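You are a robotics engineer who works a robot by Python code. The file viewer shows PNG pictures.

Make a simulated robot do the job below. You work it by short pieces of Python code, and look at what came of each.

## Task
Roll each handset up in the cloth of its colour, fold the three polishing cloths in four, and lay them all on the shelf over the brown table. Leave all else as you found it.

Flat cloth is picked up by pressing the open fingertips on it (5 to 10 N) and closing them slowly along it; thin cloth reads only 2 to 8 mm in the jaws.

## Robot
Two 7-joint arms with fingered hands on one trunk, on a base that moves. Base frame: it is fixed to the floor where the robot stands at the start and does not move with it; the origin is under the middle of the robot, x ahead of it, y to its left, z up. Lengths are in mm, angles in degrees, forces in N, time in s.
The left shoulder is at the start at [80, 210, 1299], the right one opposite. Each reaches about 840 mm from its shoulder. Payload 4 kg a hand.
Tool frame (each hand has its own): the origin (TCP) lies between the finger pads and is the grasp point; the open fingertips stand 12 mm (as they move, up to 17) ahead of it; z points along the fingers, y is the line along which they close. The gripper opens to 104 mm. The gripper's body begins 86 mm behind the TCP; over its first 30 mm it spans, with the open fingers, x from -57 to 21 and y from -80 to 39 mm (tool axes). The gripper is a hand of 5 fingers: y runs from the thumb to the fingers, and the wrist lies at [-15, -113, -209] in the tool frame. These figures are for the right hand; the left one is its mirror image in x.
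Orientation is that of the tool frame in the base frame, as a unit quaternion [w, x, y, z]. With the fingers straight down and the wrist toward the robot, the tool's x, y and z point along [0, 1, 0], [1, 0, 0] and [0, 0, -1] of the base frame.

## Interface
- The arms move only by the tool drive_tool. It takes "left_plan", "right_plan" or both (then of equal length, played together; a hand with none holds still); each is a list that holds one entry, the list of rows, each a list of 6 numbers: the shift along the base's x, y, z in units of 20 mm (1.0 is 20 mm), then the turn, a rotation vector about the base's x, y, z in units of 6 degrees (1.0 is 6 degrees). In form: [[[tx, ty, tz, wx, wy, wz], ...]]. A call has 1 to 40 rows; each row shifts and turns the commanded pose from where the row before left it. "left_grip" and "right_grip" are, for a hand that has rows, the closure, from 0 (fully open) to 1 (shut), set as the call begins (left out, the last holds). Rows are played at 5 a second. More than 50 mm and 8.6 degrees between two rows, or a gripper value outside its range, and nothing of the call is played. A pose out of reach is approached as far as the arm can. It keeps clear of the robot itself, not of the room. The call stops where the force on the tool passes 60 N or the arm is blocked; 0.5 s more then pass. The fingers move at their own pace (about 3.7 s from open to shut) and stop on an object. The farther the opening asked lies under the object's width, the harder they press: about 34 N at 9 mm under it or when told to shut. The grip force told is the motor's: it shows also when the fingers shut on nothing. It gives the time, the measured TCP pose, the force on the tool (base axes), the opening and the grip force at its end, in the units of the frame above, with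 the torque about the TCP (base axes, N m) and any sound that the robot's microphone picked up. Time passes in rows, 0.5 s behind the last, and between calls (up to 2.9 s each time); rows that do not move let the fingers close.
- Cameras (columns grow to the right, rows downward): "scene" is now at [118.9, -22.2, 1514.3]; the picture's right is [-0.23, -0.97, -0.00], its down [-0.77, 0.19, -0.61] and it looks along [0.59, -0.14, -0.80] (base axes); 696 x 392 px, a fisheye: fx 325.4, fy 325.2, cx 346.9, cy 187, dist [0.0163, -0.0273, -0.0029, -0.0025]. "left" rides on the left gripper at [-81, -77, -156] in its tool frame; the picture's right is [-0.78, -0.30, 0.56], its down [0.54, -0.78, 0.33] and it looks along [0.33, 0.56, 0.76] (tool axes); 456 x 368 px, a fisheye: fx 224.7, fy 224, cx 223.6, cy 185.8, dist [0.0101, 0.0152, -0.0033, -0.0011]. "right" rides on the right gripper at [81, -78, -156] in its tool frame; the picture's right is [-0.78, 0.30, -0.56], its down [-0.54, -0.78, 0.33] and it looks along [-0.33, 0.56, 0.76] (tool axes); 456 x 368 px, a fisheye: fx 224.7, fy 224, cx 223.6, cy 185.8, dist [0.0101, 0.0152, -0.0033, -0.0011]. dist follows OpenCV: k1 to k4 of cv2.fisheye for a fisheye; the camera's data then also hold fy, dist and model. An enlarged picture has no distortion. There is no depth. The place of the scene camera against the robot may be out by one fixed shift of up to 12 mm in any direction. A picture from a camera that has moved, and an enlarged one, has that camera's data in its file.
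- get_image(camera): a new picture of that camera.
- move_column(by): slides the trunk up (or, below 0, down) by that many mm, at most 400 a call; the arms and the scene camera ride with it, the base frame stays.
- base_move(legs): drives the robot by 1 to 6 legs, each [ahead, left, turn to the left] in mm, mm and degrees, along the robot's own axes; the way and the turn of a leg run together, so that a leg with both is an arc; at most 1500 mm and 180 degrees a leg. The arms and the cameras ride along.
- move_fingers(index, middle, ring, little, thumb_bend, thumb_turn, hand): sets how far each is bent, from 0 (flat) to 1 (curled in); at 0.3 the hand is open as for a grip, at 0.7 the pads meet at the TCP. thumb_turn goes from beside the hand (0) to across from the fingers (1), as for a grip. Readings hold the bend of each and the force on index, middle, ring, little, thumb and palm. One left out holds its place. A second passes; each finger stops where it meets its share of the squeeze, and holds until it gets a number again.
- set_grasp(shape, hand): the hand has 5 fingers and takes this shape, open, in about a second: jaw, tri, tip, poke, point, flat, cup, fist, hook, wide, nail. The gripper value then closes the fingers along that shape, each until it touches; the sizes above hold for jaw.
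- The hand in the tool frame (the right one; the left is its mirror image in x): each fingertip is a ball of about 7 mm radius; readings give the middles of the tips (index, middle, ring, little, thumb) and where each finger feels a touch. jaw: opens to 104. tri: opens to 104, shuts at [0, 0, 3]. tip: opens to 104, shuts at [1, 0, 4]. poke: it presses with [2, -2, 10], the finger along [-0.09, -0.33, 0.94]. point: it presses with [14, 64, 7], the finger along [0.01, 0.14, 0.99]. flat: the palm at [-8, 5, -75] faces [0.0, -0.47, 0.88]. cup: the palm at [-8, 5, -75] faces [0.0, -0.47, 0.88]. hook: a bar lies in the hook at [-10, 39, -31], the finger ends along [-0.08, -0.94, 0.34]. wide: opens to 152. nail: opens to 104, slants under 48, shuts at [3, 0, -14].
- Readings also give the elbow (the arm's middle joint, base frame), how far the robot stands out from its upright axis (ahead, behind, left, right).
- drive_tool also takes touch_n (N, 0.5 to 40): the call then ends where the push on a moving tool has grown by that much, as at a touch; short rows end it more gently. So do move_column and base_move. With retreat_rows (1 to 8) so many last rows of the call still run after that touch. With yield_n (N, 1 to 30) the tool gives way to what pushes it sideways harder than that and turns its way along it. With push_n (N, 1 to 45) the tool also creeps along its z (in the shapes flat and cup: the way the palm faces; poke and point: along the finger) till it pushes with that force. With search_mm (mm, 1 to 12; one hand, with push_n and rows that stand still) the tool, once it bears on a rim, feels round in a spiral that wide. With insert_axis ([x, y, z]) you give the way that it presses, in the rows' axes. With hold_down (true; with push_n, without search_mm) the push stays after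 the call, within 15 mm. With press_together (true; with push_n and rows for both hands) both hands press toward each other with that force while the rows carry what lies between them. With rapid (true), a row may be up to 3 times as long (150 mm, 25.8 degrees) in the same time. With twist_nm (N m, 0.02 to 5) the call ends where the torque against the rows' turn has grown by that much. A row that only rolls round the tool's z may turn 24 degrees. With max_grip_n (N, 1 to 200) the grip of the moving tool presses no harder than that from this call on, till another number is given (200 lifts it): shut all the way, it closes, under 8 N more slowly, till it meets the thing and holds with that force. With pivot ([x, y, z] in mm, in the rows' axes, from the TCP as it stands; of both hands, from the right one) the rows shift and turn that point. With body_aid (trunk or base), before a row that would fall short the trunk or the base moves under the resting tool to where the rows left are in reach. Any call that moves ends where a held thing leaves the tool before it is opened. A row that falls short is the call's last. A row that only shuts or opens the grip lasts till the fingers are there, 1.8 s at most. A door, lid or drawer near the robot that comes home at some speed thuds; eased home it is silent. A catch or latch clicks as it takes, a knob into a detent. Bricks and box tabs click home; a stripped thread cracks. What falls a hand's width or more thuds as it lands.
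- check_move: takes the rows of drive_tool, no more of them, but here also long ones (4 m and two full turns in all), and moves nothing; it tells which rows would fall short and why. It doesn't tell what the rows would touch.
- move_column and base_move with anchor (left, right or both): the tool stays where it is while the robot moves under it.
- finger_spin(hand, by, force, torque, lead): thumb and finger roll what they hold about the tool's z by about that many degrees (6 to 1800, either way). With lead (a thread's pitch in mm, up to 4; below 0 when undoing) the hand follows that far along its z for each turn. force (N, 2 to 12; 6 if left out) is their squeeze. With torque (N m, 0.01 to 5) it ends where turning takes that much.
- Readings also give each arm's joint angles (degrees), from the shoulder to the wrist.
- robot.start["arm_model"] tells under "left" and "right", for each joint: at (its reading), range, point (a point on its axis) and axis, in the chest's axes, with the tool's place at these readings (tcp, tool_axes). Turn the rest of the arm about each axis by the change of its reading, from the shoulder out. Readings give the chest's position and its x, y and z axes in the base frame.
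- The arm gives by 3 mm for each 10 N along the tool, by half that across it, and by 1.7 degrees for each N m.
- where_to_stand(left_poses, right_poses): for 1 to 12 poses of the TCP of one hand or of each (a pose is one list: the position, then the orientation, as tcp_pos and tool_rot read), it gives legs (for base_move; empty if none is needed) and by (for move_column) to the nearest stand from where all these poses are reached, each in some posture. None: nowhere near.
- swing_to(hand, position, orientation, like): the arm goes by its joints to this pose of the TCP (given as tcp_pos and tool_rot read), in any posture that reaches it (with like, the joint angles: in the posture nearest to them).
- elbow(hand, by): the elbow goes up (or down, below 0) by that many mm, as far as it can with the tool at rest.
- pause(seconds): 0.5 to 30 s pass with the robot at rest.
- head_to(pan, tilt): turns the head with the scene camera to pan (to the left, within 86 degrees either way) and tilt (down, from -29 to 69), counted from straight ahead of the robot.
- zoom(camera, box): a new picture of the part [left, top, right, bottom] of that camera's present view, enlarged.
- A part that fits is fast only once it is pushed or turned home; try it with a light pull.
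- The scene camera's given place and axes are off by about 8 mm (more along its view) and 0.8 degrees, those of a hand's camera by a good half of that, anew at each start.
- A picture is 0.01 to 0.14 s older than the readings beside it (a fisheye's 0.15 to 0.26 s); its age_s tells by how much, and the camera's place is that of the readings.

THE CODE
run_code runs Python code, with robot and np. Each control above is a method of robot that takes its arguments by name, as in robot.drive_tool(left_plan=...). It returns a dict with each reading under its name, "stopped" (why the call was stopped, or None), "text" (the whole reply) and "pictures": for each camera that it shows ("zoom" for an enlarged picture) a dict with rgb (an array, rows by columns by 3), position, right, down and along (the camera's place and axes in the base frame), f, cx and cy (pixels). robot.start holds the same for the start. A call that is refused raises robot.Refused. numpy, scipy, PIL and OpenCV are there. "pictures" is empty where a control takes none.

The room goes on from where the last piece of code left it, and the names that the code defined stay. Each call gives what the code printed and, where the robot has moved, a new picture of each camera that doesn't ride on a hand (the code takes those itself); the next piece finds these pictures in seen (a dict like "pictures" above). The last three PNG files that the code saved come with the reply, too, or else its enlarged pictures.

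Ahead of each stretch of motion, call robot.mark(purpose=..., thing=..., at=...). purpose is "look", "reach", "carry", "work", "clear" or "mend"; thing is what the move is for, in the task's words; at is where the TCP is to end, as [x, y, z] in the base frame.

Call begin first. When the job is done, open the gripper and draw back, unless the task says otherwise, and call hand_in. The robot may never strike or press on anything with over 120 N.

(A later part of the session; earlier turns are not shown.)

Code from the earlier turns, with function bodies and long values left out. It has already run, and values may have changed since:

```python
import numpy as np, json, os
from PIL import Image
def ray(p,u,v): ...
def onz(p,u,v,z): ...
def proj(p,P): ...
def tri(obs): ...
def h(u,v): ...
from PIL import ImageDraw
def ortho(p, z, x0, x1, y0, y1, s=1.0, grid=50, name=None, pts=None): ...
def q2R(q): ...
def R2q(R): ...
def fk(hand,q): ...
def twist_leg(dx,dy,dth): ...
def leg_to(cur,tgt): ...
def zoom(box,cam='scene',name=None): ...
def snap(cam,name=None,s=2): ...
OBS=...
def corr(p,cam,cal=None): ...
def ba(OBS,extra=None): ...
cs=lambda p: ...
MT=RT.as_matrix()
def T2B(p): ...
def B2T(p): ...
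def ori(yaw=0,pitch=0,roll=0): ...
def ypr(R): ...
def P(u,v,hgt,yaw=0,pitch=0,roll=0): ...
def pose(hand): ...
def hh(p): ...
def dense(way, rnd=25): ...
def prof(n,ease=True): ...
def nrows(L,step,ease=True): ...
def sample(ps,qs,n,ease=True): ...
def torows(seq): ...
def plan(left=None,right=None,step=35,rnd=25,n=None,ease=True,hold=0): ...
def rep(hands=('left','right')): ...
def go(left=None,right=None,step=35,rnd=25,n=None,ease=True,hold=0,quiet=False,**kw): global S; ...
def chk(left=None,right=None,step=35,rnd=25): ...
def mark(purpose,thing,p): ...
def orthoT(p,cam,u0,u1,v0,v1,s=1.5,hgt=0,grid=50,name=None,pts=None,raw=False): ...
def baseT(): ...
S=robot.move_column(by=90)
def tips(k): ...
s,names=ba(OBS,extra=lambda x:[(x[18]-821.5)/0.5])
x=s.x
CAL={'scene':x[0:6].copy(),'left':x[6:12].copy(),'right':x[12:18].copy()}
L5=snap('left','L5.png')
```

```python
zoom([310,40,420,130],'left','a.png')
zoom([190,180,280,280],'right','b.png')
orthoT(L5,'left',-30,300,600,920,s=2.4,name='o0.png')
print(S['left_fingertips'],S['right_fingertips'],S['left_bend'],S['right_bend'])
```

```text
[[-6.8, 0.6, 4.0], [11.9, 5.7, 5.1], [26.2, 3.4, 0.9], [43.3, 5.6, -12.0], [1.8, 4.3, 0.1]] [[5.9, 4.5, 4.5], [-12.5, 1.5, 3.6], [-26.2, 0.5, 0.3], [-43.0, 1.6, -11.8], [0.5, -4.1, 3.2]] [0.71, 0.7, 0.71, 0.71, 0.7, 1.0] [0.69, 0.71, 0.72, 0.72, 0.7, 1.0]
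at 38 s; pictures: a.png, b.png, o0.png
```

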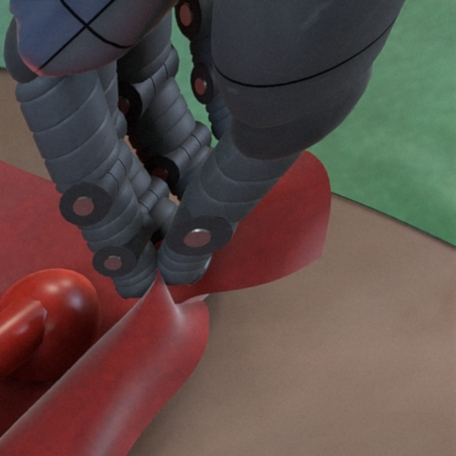

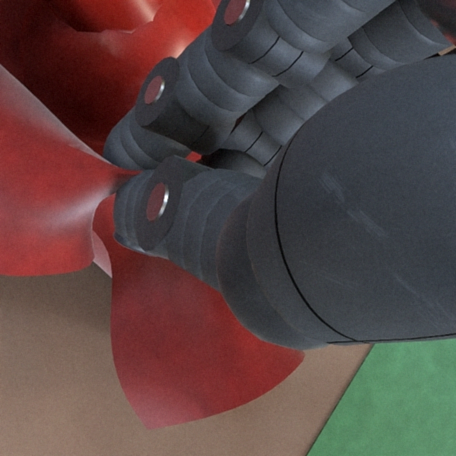

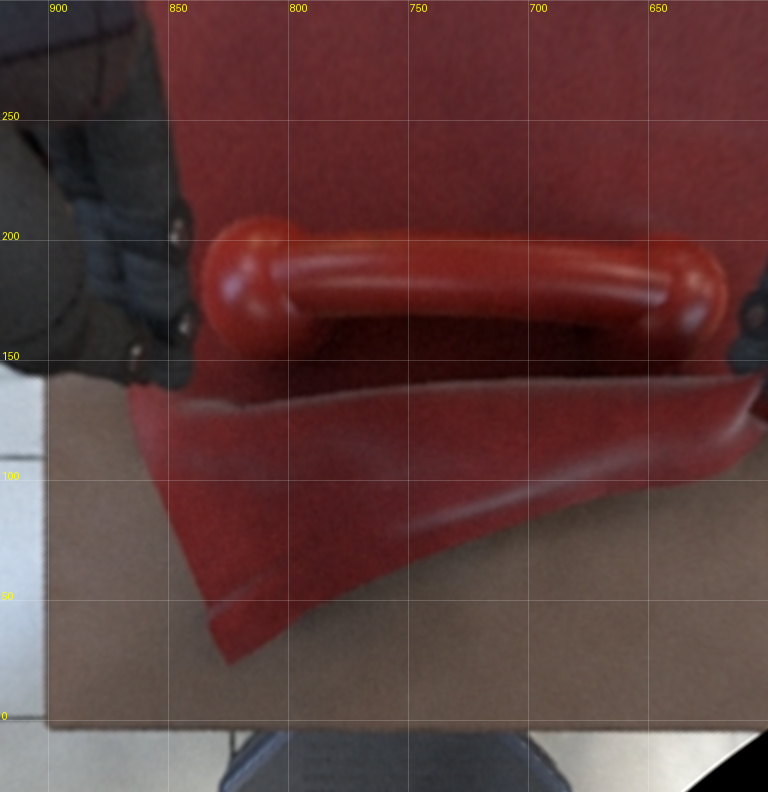

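```python
CMD={}
def sync(*hands):
    for k in hands or ('left','right'): CMD[k]=pose(k)
def plan(left=None,right=None,step=35,rnd=25,n=None,ease=True,hold=0):
    D={k:dense([CMD[k]]+list(w),rnd) for k,w in (('left',left),('right',right)) if w is not None}
    if n is None: n=max(nrows(len(d[0])-1,step,ease) for d in D.values())
    return {k+'_plan':[torows(sample(*d,n,ease))+[[0.]*6]*hold] for k,d in D.items()}
def go(left=None,right=None,step=35,rnd=25,n=None,ease=True,hold=0,quiet=False,**kw):
    global S
    S=robot.drive_tool(**plan(left,right,step,rnd,n,ease,hold),**kw)
    hs=[(k,w) for k,w in (('left',left),('right',right)) if w is not None]
    for k,w in hs:
        CMD[k]=w[-1]; e=pose(k)[0]-w[-1][0]
        if S['stopped'] or 'push_n' in kw or 'body_aid' in kw or np.linalg.norm(e)>9:
            if not (S['stopped'] or 'push_n' in kw): print('off by',e)
            CMD[k]=pose(k)
    if not quiet or S['stopped']: rep([k for k,w in hs])
    return S
def rep(hands=('left','right')):
    if S['stopped']: print('STOPPED:',S['stopped'])
    for k in hands:
        p,R=pose(k); print(k[0].upper(),hh(p),'ypr',ypr(R),'F',np.array(S[k+'_wrist_force'])@MT,'w',S[k+'_grip_width'],'gf',S[k+'_finger_force'],'ff',S[k+'_finger forces'],'q',np.round(S[k+'_joint angles']).astype(int).tolist())
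    extra=[l for l in S['text'].split('\n') if not any(l.startswith(a) for a in ('left_','right_','t:','trunk travel','robot x','stands out','chest','head pan','left joints allow','right joints allow'))]
    if extra: print(extra)
def cl(w): return float(np.clip(1-w/104.,0,1))
sync()
mark('mend','red cloth',P(76,816,10))
go(left=[P(85,818,55,-6,0,-4),P(76,816,30,-5,0,-4)],left_grip=cl(48),n=7)
L5=snap('left','L5.png')
go(left=[P(76,816,9.5,-5,0,-4)],n=4,hold=1)
print(tips('left'))
R5=snap('right','R5.png')
```

```text
L [ 76.1 815.8  29.5] ypr [-5.2  0.2 -4.1] F [ 1.1 -0.3 -1.1] w 48.6 gf 0.1 ff [0.1, 0.0, 0.0, 0.1, 0.1, 0.0] q [-7, -6, -8, 100, -4, -56, 13]
L [ 76.7 816.1  11.7] ypr [-5.1  0.4 -4.1] F [ 1.  -0.1  4.8] w 48.6 gf 0.1 ff [0.0, 0.0, 0.0, 0.0, 0.0, 0.0] q [-7, -7, -8, 97, -5, -53, 13]
[[107.1 807.2   7.7]
 [108.9 824.2   6.4]
 [111.6 841.3   9.5]
 [115.1 856.5  20.7]
 [ 44.5 818.5   9. ]]
at 41 s; pictures: scene, L5.png, R5.png
```

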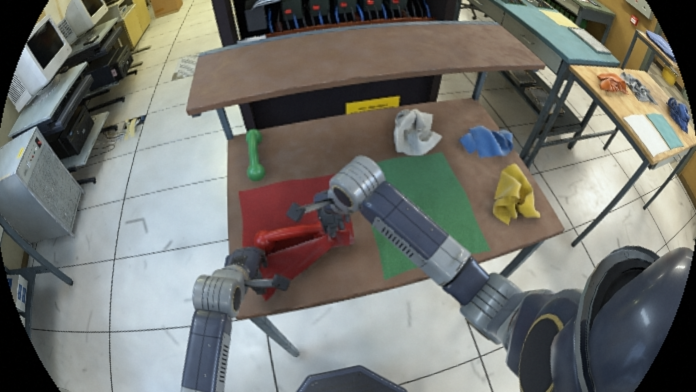

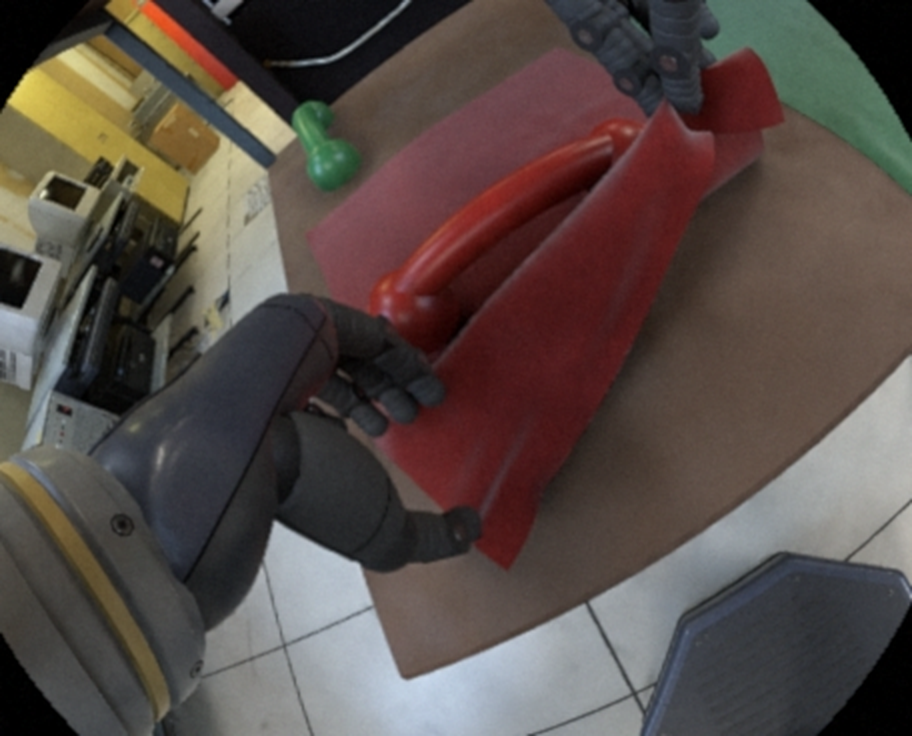

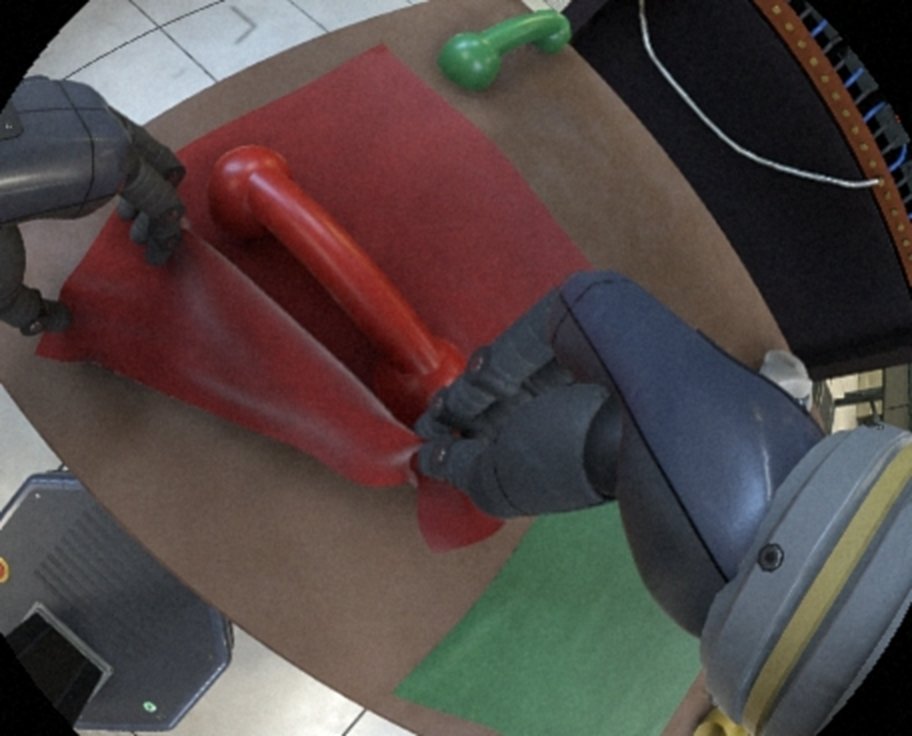

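```python
go(left=[P(86,816,9.0,-5,0,-4)],n=8,ease=False,hold=3,left_grip=1,max_grip_n=12)
print(S['left_fingertips'],S['right_fingertips'])
R5=snap('right','R5.png')
zoom([0,80,110,190],'right','b.png')
zoom([170,180,280,290],'left','a.png')
```

```text
L [ 86.  815.5  12. ] ypr [-5.1  0.4 -4.1] F [-0.5 -1.   7. ] w 0.0 gf 12.1 ff [0.0, 0.0, 0.0, 0.1, 0.1, 0.0] q [-7, -5, -8, 95, -4, -53, 12]
[[-7.6, 4.4, 5.6], [11.9, 2.3, 3.4], [27.7, -1.0, 0.0], [43.0, 1.3, -11.7], [-0.1, -8.6, 4.4]] [[5.9, 4.5, 4.5], [-12.5, 1.5, 3.6], [-26.2, 0.5, 0.3], [-43.0, 1.6, -11.8], [0.5, -4.1, 3.2]]
at 44 s; pictures: scene, R5.png, b.png, a.png
```

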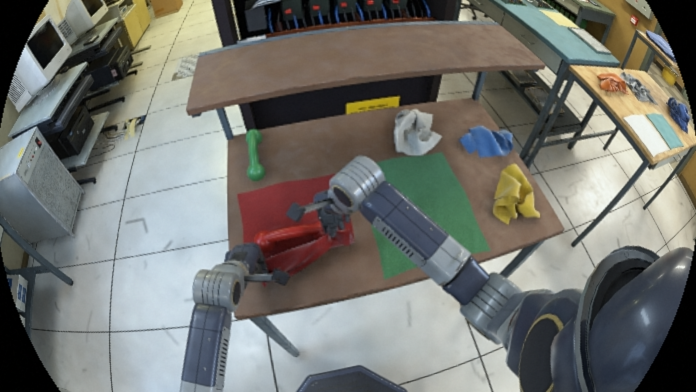

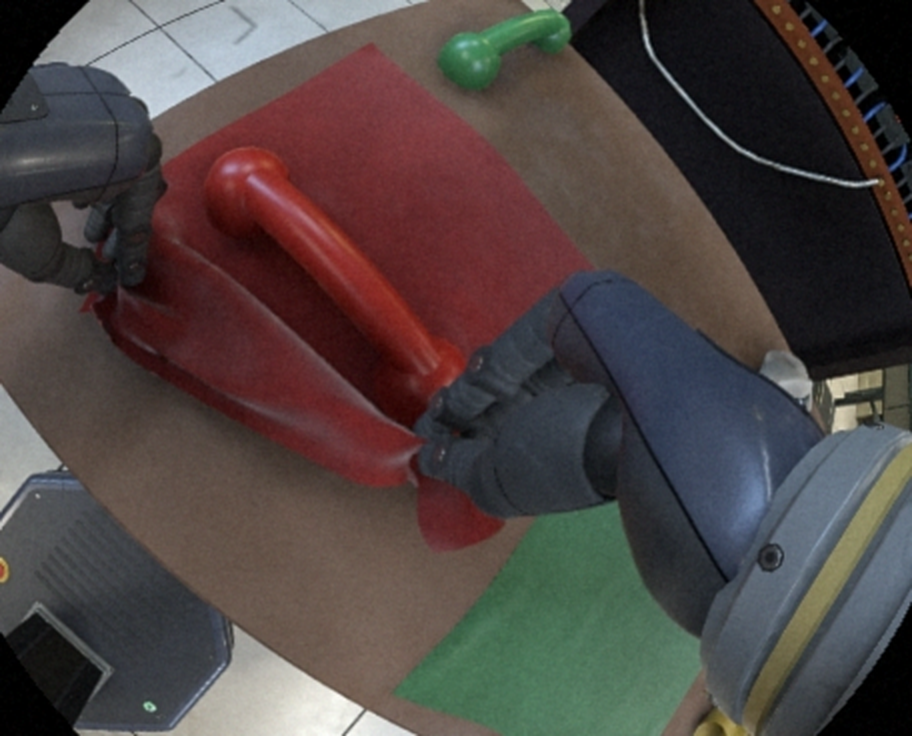

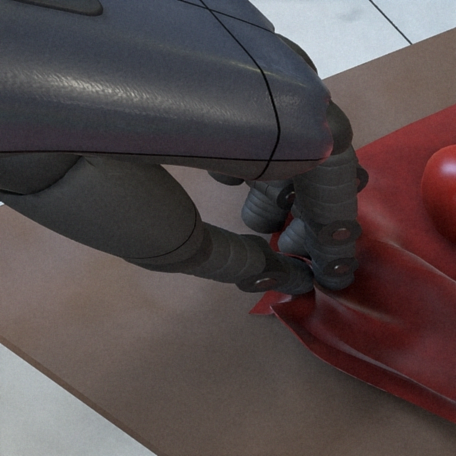

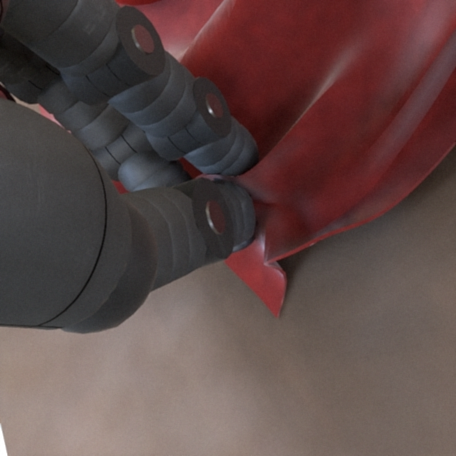

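```python
mark('work','red cloth',P(125,832,66))
go(left=[P(88,820,35,-7,-3,-4),P(103,827,56,-11,-8,-4),P(125,832,66,-14,-13,-4)],step=16,rnd=10)
print(S['left_fingertips'])
L5=snap('left','L5.png'); R5=snap('right','R5.png')
```

```text
L [125. 832.  65.] ypr [-14.1 -13.1  -4.1] F [ 0.1 -0.5 -1.1] w 0.0 gf 11.4 ff [0.0, 0.1, 0.1, 0.0, 0.1, 0.0] q [-4, 15, -5, 90, 7, -81, -3]
[[-5.0, 4.7, 4.5], [11.4, 3.1, 4.3], [27.7, -1.0, 0.0], [43.0, 1.3, -11.7], [1.0, -6.5, 4.0]]
at 46 s; pictures: scene, L5.png, R5.png
```

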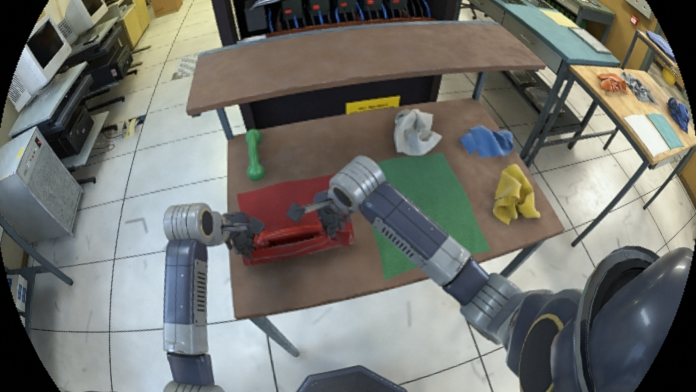

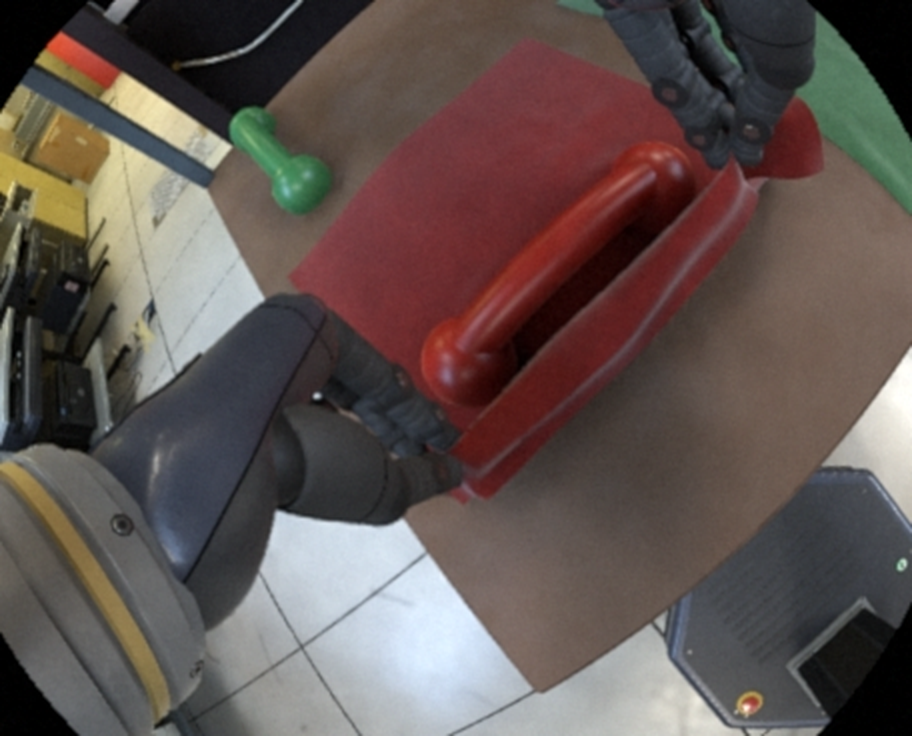

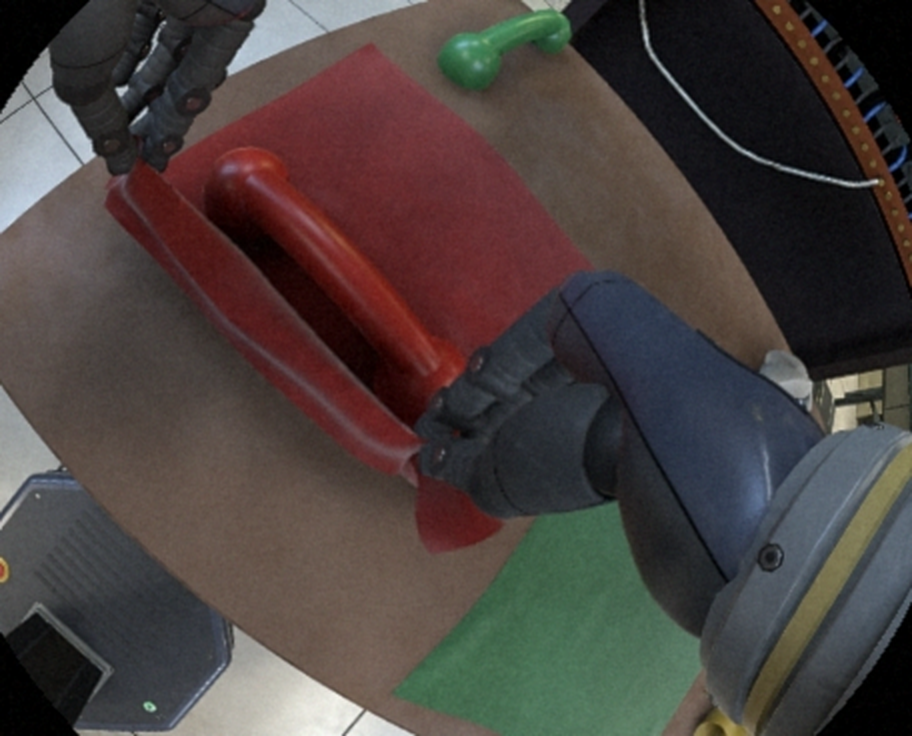

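```python
mark('work','red cloth',P(202,640,56))
go(left=[P(155,833,76,-14,-20,-4),P(183,834,70,-14,-26,-4),P(197,834,57,-14,-30,-4)],right=[P(160,640,80,14,-20,4),P(188,640,72,14,-26,4),P(203,640,56,14,-30,4)],step=18,rnd=10)
L5=snap('left','L5.png'); R5=snap('right','R5.png')
```

```text
L [196.9 833.5  56.2] ypr [-14.  -30.   -3.9] F [-0.5  0.1  0. ] w 0.0 gf 12.1 ff [0.0, 0.1, 0.0, 0.0, 0.0, 0.0] q [-5, 42, -5, 52, 7, -86, -2]
R [203.3 639.9  56.3] ypr [ 14.1 -29.9   4.1] F [-1.6 -2.2  3. ] w 0.0 gf 33.7 ff [0.1, 0.0, 0.0, 0.1, 0.0, 0.0] q [6, 52, -49, 46, 38, -79, 15]
at 48 s; pictures: scene, L5.png, R5.png
```

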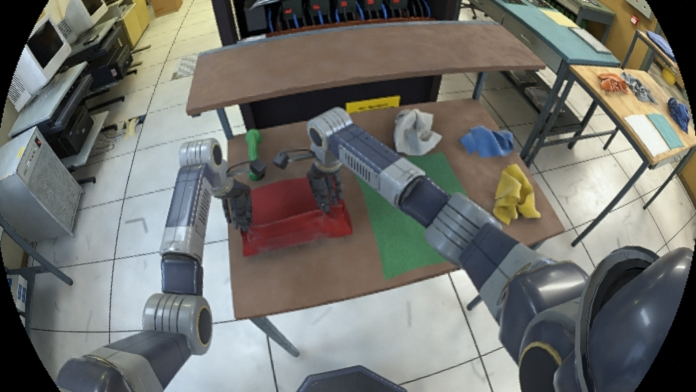

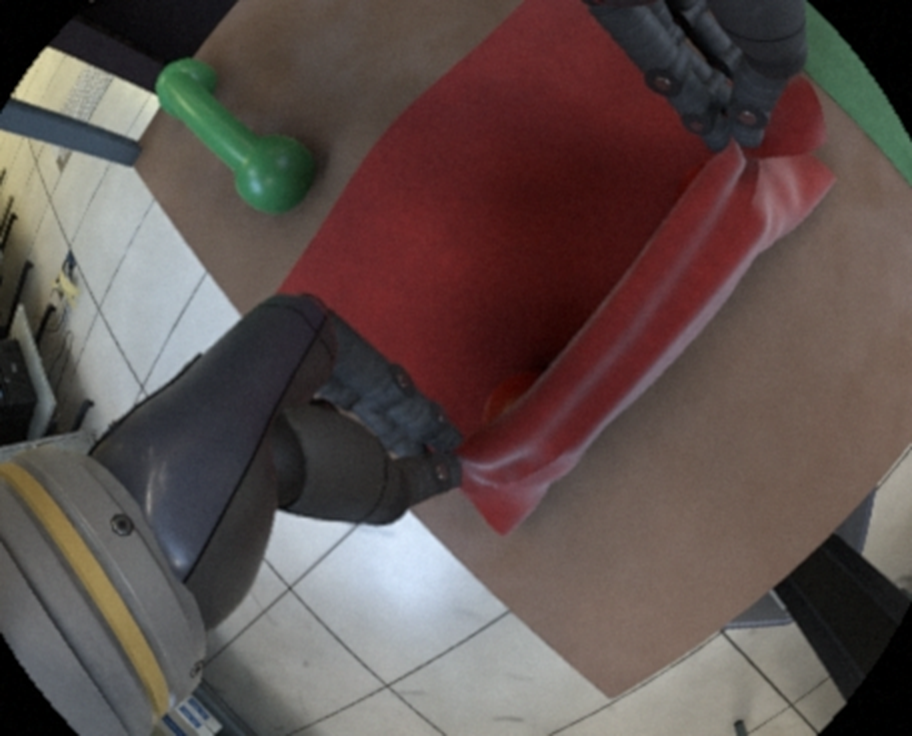

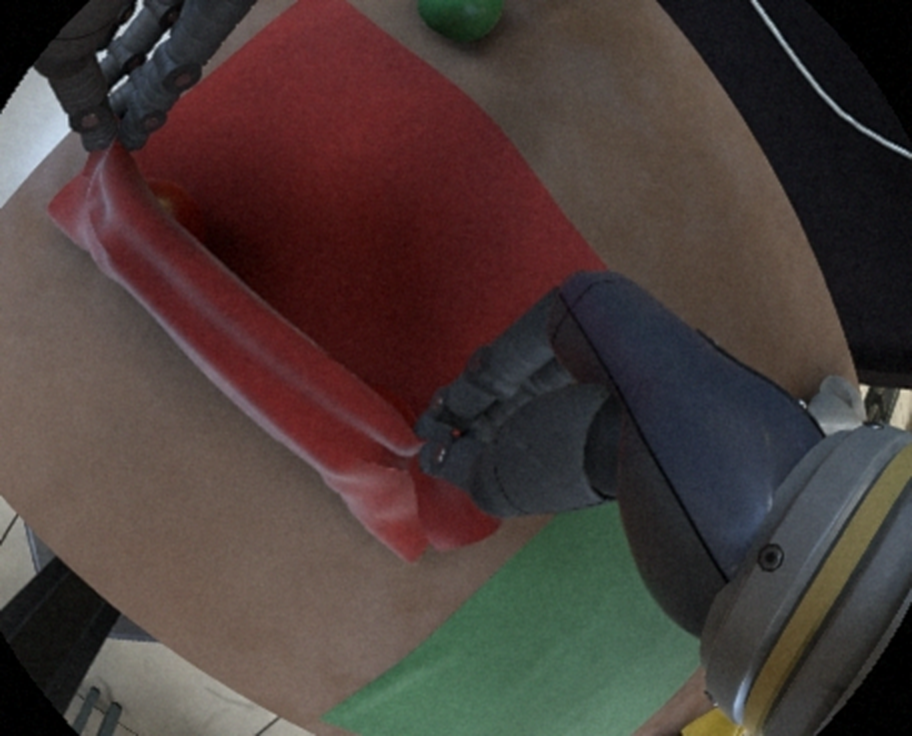

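```python
mark('work','red cloth',P(230,640,38))
go(left=[P(212,834,50,-14,-30,-4),P(222,834,40,-14,-30,-4)],right=[P(219,640,49,14,-30,4),P(229,640,38,14,-30,4)],step=10,rnd=6)
L5=snap('left','L5.png'); R5=snap('right','R5.png')
C4=zoom([230,160,370,270],name='c.png')
```

```text
L [221.7 832.5  40.5] ypr [-14.  -29.9  -4. ] F [ 0.3 -2.1  2.6] w 0.0 gf 11.6 ff [1.3, 0.1, 0.0, 0.0, 0.0, 0.1] q [-5, 48, -5, 39, 8, -80, -4]
R [229.1 641.3  40.3] ypr [ 14.  -30.1   4.1] F [-2.4  0.8  9.7] w 0.0 gf 33.9 ff [2.2, 0.0, 0.0, 0.0, 0.0, 0.0] q [0, 57, -47, 30, 41, -72, 10]
at 49 s; pictures: scene, L5.png, R5.png, c.png
```

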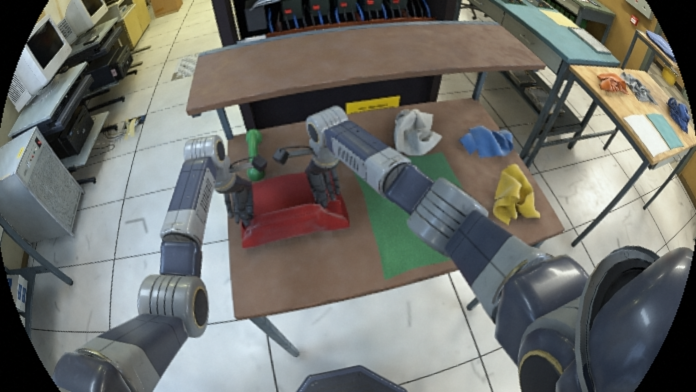

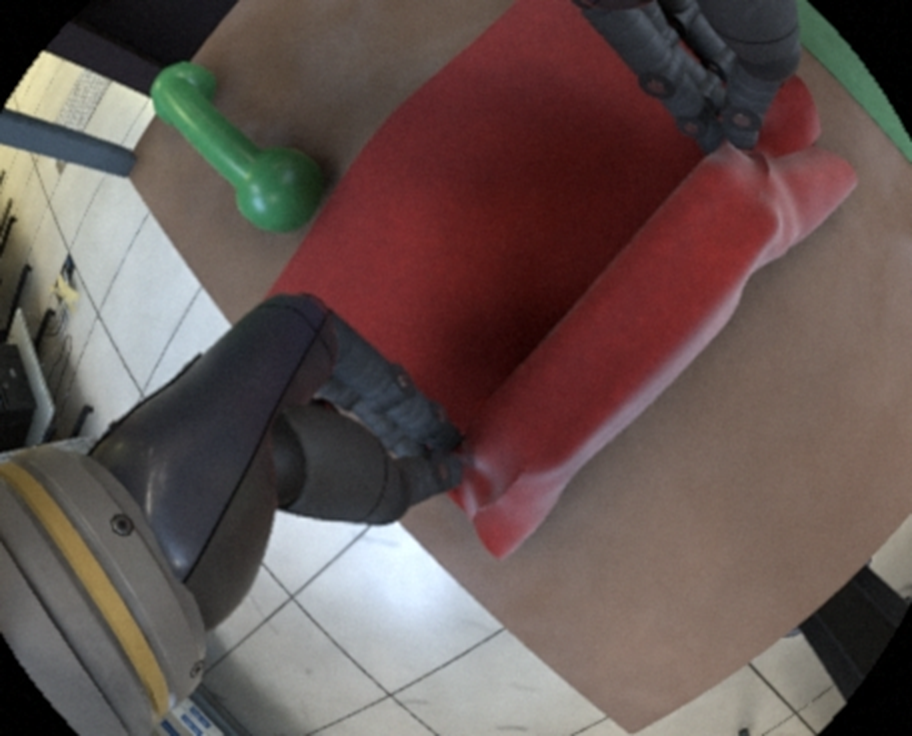

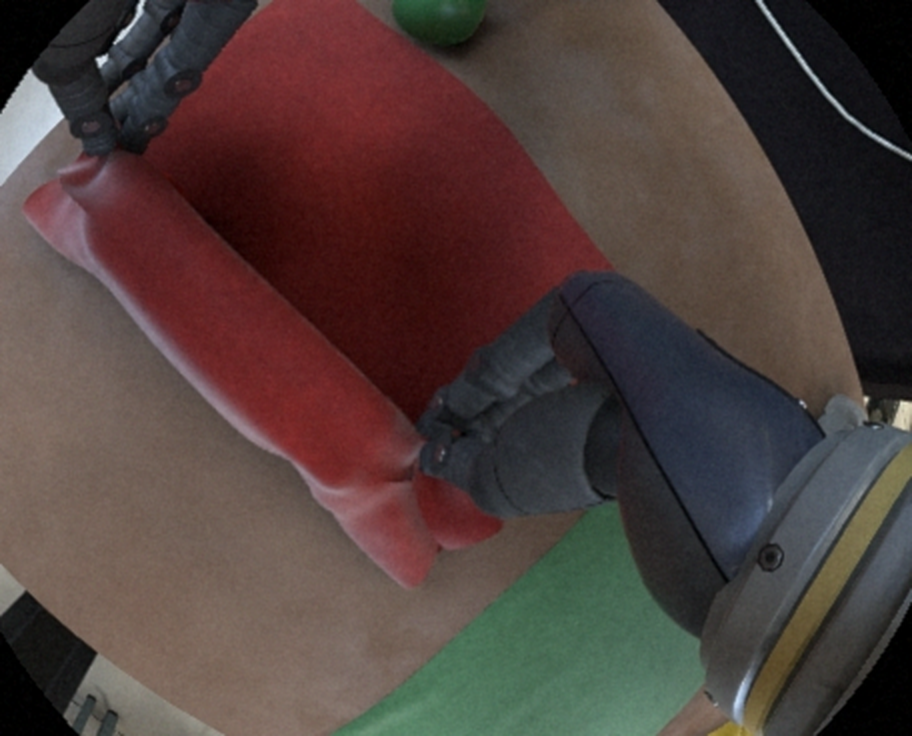

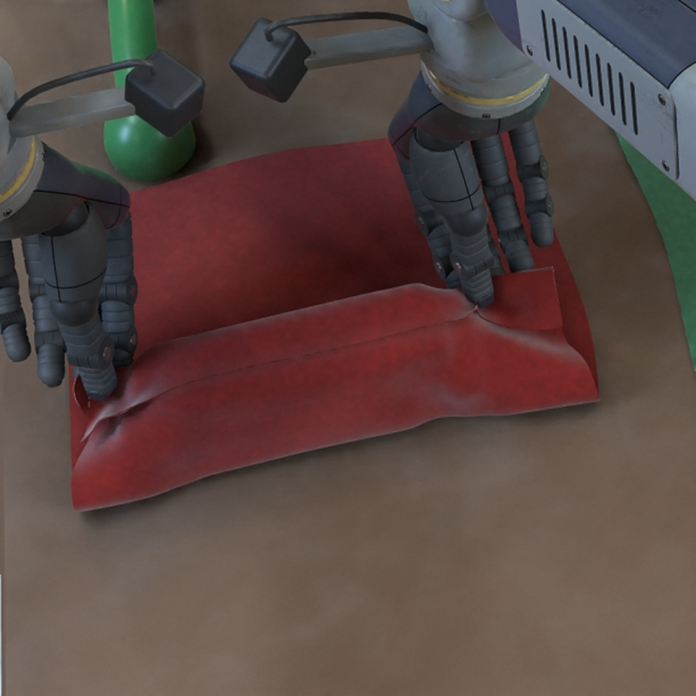

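```python
orthoT(C4,'scene',100,420,560,900,s=2.2,name='o0.png')
orthoT(R5,'right',100,420,560,900,s=2.2,hgt=45,name='o1.png')
print(tri([(corr(C4,'scene'),598,401),(corr(L5,'left'),*h(857,181)),(corr(R5,'right'),*h(416,586))])[0]@np.eye(3), hh(B2T(tri([(corr(C4,'scene'),598,401),(corr(L5,'left'),*h(857,181)),(corr(R5,'right'),*h(416,586))])[0])))
print(hh(B2T(tri([(corr(C4,'scene'),74,507),(corr(L5,'left'),*h(500,557)),(corr(R5,'right'),*h(25,210))])[0])))
print(tips('left'),tips('right'))
```

```text
[1087.3  -86.7  832.3] [162.9 592.   11.3]
[161.3 864.4  14. ]
[[222.4 826.9  34.6]
 [224.5 843.2  34.5]
 [226.6 859.8  39.3]
 [237.6 873.6  47.4]
 [214.4 835.3  41.2]] [[230.1 648.3  34. ]
 [232.3 629.5  34.9]
 [234.7 615.8  38.2]
 [245.2 600.3  47. ]
 [224.4 640.7  39.6]]
at 49 s; pictures: o0.png, o1.png
```

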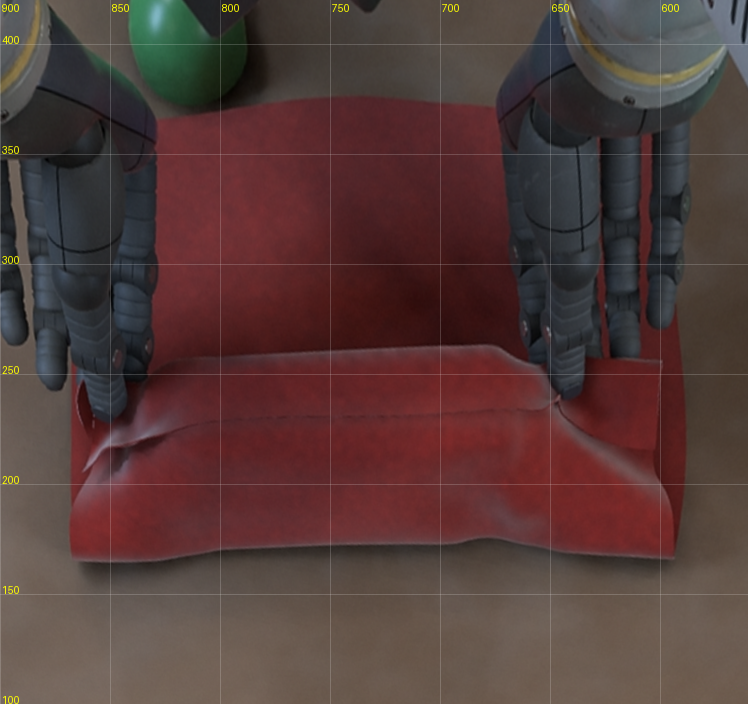

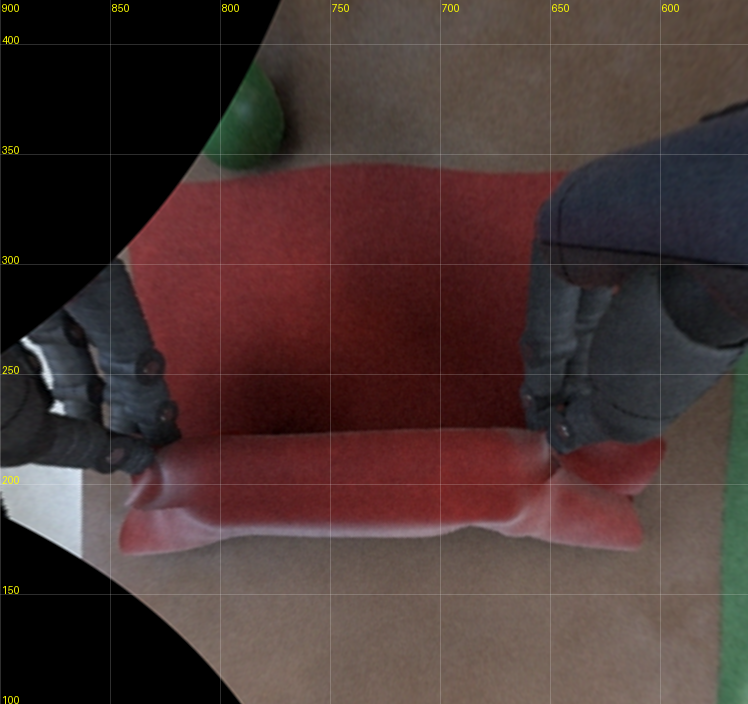

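```python
mark('clear','red cloth',P(215,640,110))
go(left=[P(226,836,40,-14,-30,-4)],right=[P(234,638,40,14,-30,4)],n=3,left_grip=cl(26),right_grip=cl(26),quiet=True)
go(left=[P(238,842,70,-14,-25,-4),P(170,905,125,-14,0,-4),P(120,930,130,-14,10,-4)],right=[P(245,634,72,14,-25,4),P(190,650,125,8,10,2),P(130,690,120,2,40,0)],left_grip=cl(70),right_grip=cl(72),step=40)
L5=snap('left','L5.png'); R5=snap('right','R5.png')
C4=zoom([230,160,370,270],name='c.png')
```

```text
L [120.1 930.6 128.6] ypr [-13.8  10.   -3.9] F [ 1.5 -1.   0.6] w 68.8 gf 0.0 ff [0.0, 0.0, 0.0, 0.0, 0.1, 0.1] q [11, 2, 4, 108, 25, -70, -28]
R [130.3 690.5 119.1] ypr [ 2.2 39.8 -0.2] F [-0.  -3.   0.8] w 70.3 gf 0.1 ff [0.1, 0.0, 0.0, 0.0, 0.0, 0.0] q [42, -22, -61, 95, -85, -18, 68]
at 53 s; pictures: scene, L5.png, R5.png, c.png
```

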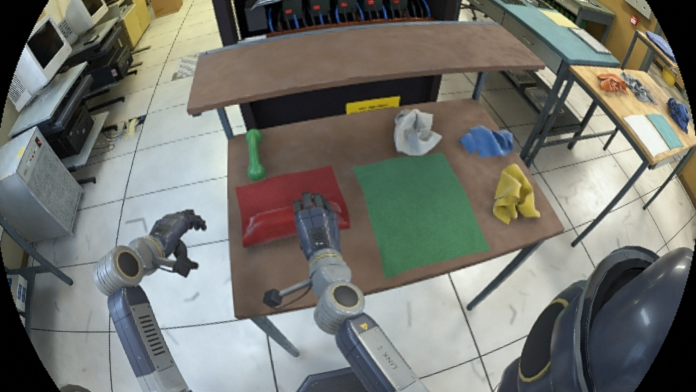

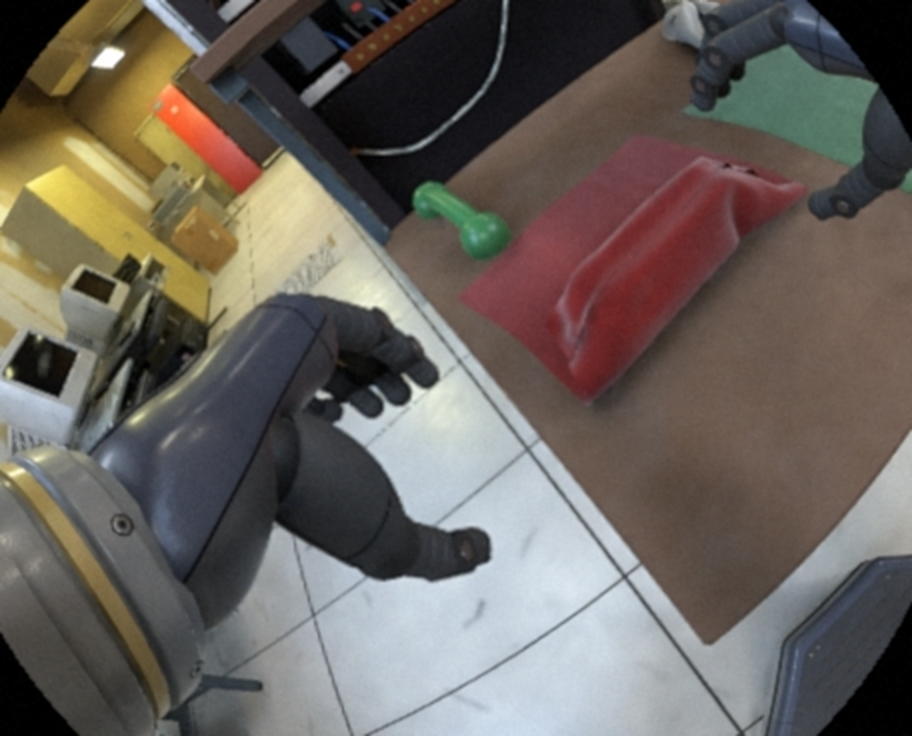

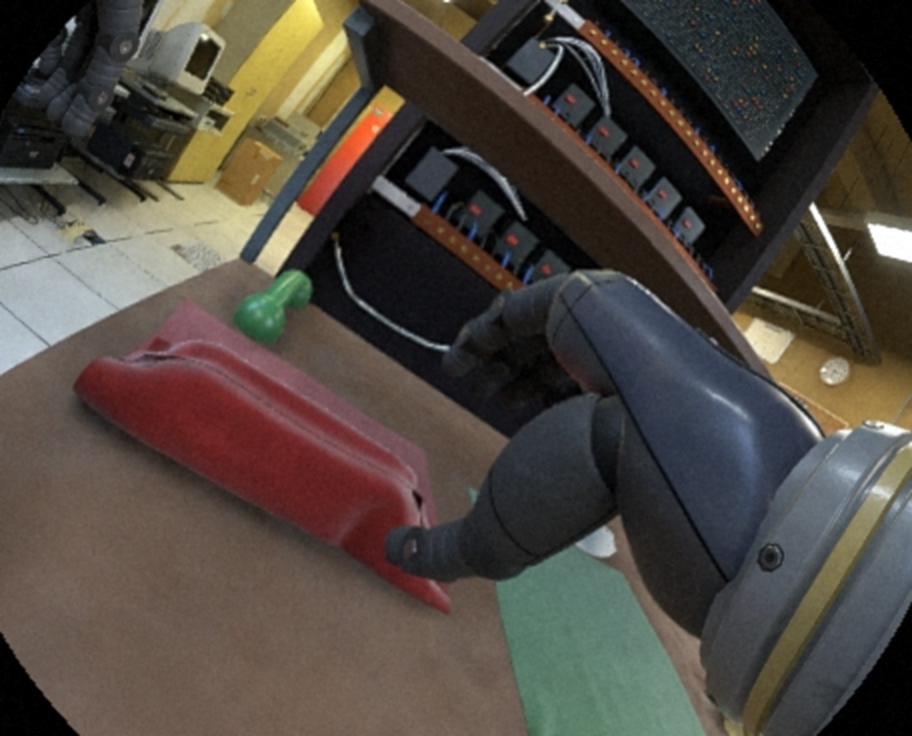

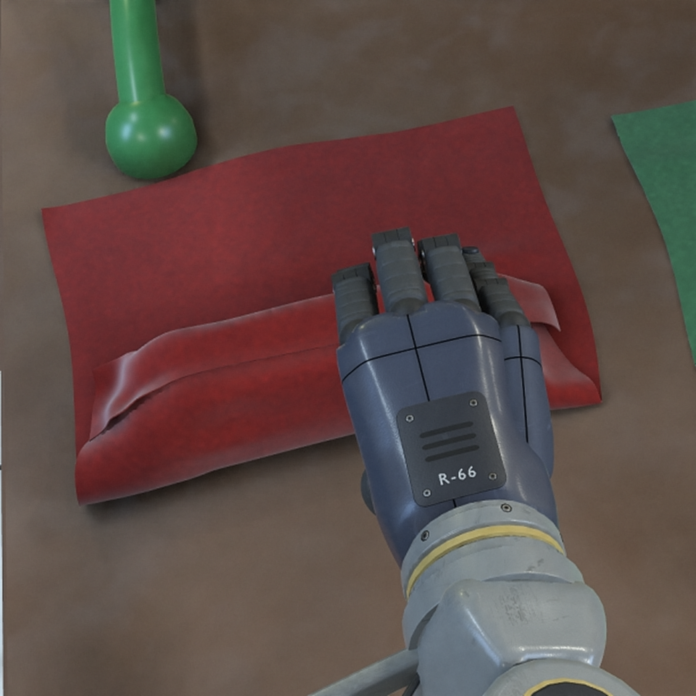

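```python
def rayT(p,cam,u,v):
    q=corr(p,cam); return hh(B2T(q['position'])), ray(q,u,v)@MT
def at_h(p,cam,u,v,hg):
    o,d=rayT(p,cam,u,v); return o+d*(hg-o[2])/d[2]
def triT(obs):
    X,e=tri([(corr(p,c),u,v) for p,c,u,v in obs]); return hh(B2T(X)),np.round(e,1)
def sect(items,name='sec.png',u0=120,u1=300,h1=110):
    s=4; I=Image.new('RGB',(int((u1-u0)*s),int((h1+10)*s)),'white'); d=ImageDraw.Draw(I)
    f=lambda u,hg:((u-u0)*s,(h1-hg)*s)
    for u in range(u0,u1,10): d.line([f(u,-10),f(u,h1)],fill=(225,225,225)); d.text(f(u,-2),str(u),fill='black')
    for g in range(0,h1,10): d.line([f(u0,g),f(u1,g)],fill=(225,225,225) if g else 'black'); d.text(f(u0,g),str(g),fill='black')
    for (p,cam,u,v),col in items:
        a=at_h(p,cam,u,v,0); b=at_h(p,cam,u,v,h1); d.line([f(a[0],0),f(b[0],h1)],fill=col); print(cam,col,at_h(p,cam,u,v,30))
    I.save(name)
sect([((C4,'scene',300,450),'red'),((C4,'scene',300,300),'red'),((C4,'scene',300,353),'orange'),
      ((R5,'right',*h(240,493)),'blue'),((R5,'right',*h(310,402)),'blue'),((R5,'right',*h(300,412)),'cyan'),
      ((L5,'left',*h(690,305)),'green'),((L5,'left',*h(620,228)),'green'),((L5,'left',*h(648,228)),'lime')])
```

```text
scene red [156.1 749.8  30. ]
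scene red [245.2 739.   30. ]
scene orange [212.3 743.   30. ]
right blue [144.3 751.1  30. ]
right blue [272.6 733.8  30. ]
right cyan [250.9 737.9  30. ]
left green [153.6 767.9  30. ]
left green [253.8 740.6  30. ]
left lime [232.2 728.5  30. ]
at 53 s; pictures: sec.png
```

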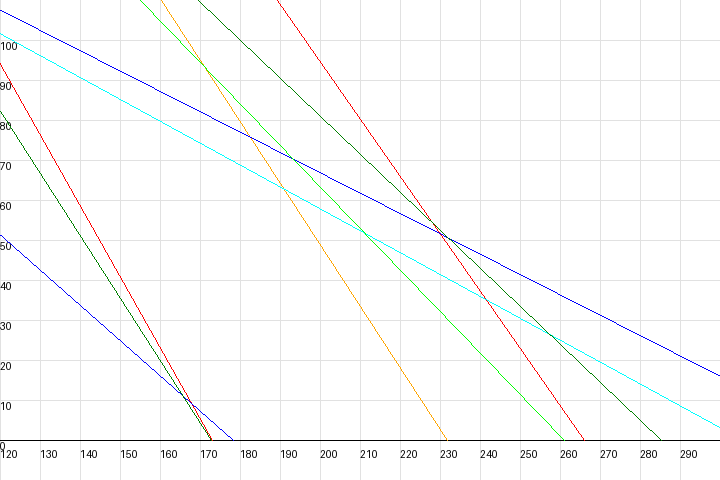

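```python
def hroll(phi):
    p=np.radians(phi)
    return 44*np.cos(p)+20*np.sin(p) if phi<43 else 27+25*np.cos(p)
for ue in (190,150,120):
  for rl in (0,8):
    w=[P(194,738,44,0,42,rl)]+[P(194+(ue-194)*f/92,738,hroll(f)+3,0,42-f,rl) for f in range(12,93,10)]
    r=robot.check_move(**plan(right=w,step=38,rnd=5)); print(ue,rl,r['text'].split('\n')[0][:250])
```

```text
190 0 right hand would fall short: row 16 (row 16: joint 4 at its end (1 is at the shoulder); short by 2.0 mm and 5.0 degrees; the last pose is in reach with the trunk moved by -150.0 mm; with body_aid the robot looks for a place from which the rows are in
190 8 right hand would fall short: row 16 (row 16: joint 4 at its end (1 is at the shoulder); short by 2.0 mm and 5.0 degrees; the last pose is in reach with the trunk moved by -100.0 mm; with body_aid the robot looks for a place from which the rows are in
150 0 every row is in reach
150 8 every row is in reach
120 0 every row is in reach
120 8 every row is in reach
at 53 s; pictures: scene
```

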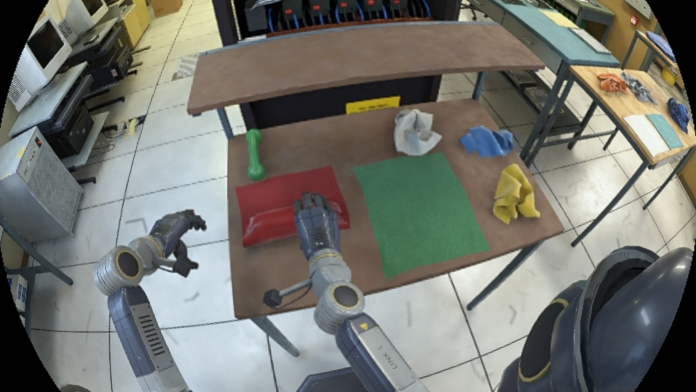

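```python
mark('reach','red handset in its cloth',P(194,737,44))
go(right=[P(168,735,88,0,42,2),P(194,737,44,0,42,2)],right_grip=cl(66),step=24,rnd=15)
go(right=[CMD['right']],n=6,right_grip=1,max_grip_n=25)
print(S['right_fingertips'])
L5=snap('left','L5.png'); R5=snap('right','R5.png')
```

```text
R [193.7 737.1  43.5] ypr [ 0.1 41.7  2. ] F [-1.5  0.7  2.1] w 65.0 gf 0.0 ff [0.0, 0.0, 0.0, 0.1, 0.0, 0.1] q [92, -16, -113, 64, -119, -26, 112]
R [192.9 738.3  47.9] ypr [ 0.3 42.1  2. ] F [-2.6 -1.6  8.4] w 21.7 gf 5.3 ff [0.1, 0.0, 0.1, 0.1, 0.5, 0.0] q [91, -17, -113, 64, -119, -26, 111]
[[5.8, 17.9, 3.6], [-11.2, 20.5, 3.9], [-27.6, 16.0, 1.1], [-43.4, 41.1, -11.6], [1.3, -12.9, 2.0]]
at 59 s; pictures: scene, L5.png, R5.png
```

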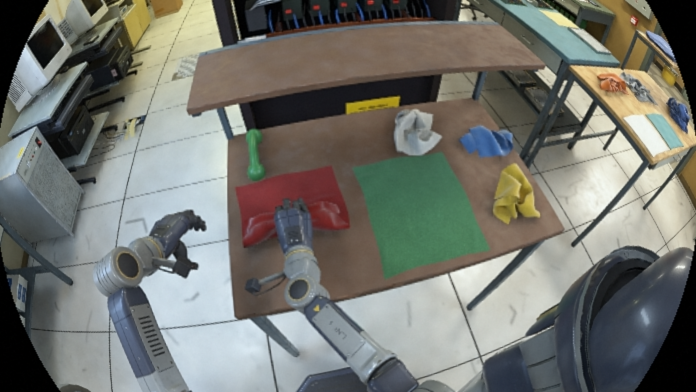

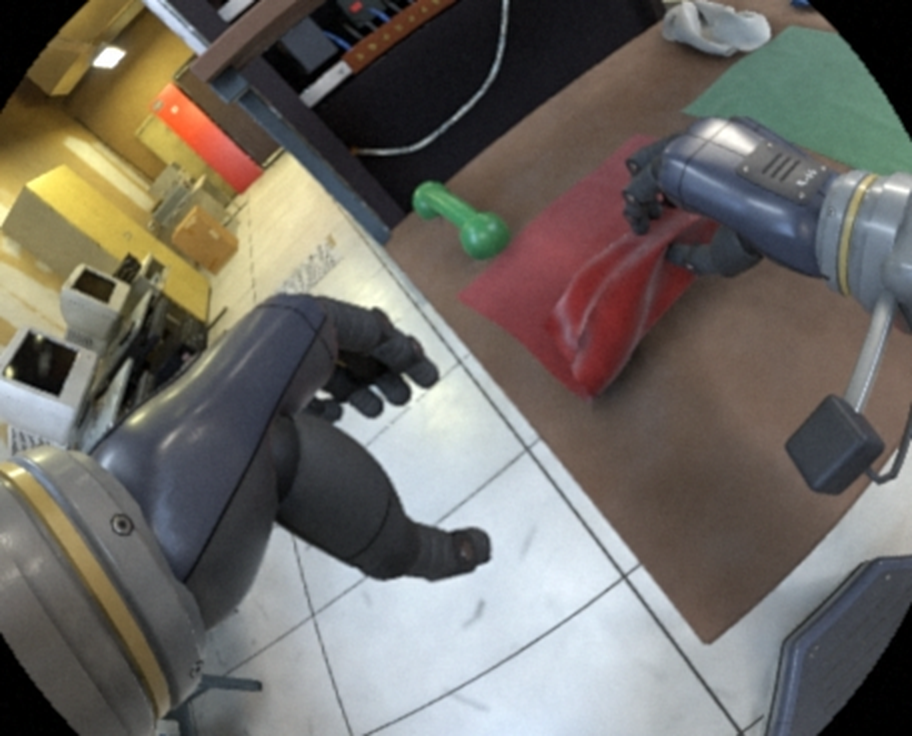

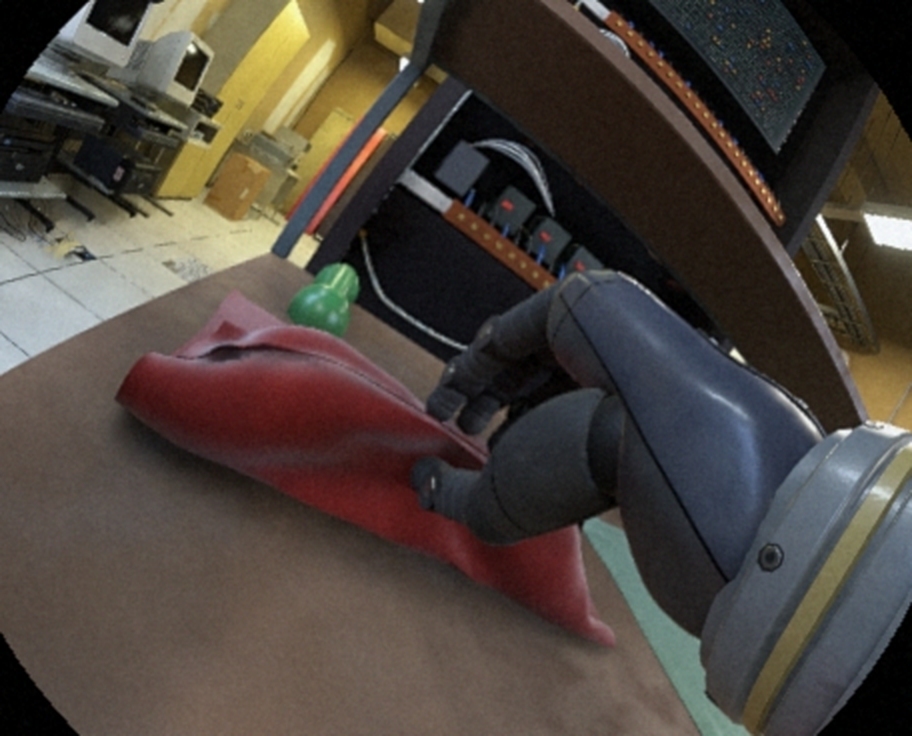

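```python
mark('work','red handset in its cloth',P(150,737,30))
def sp(f): return P(194+(150-194)*f/92,737,hroll(f)+5,0,42-f,2)
go(right=[sp(f) for f in (4,12,22,32,42)],step=28,rnd=5)
print(S['right_fingertips'])
L5=snap('left','L5.png'); R5=snap('right','R5.png')
```

```text
off by [ 3.   1.4 10. ]
R [176.9 738.4  61.1] ypr [-0.1  1.2  2.7] F [ 2.7 -0.6 17.4] w 13.3 gf 22.7 ff [0.0, 0.1, 0.0, 0.1, 0.1, 0.0] q [104, -45, -98, 74, -44, -46, 3]
[[6.1, 10.9, 3.3], [-11.5, 13.6, 1.7], [-27.2, 7.4, -0.6], [-42.8, 41.9, -12.6], [1.0, -0.6, -1.0]]
at 62 s; pictures: scene, L5.png, R5.png
```

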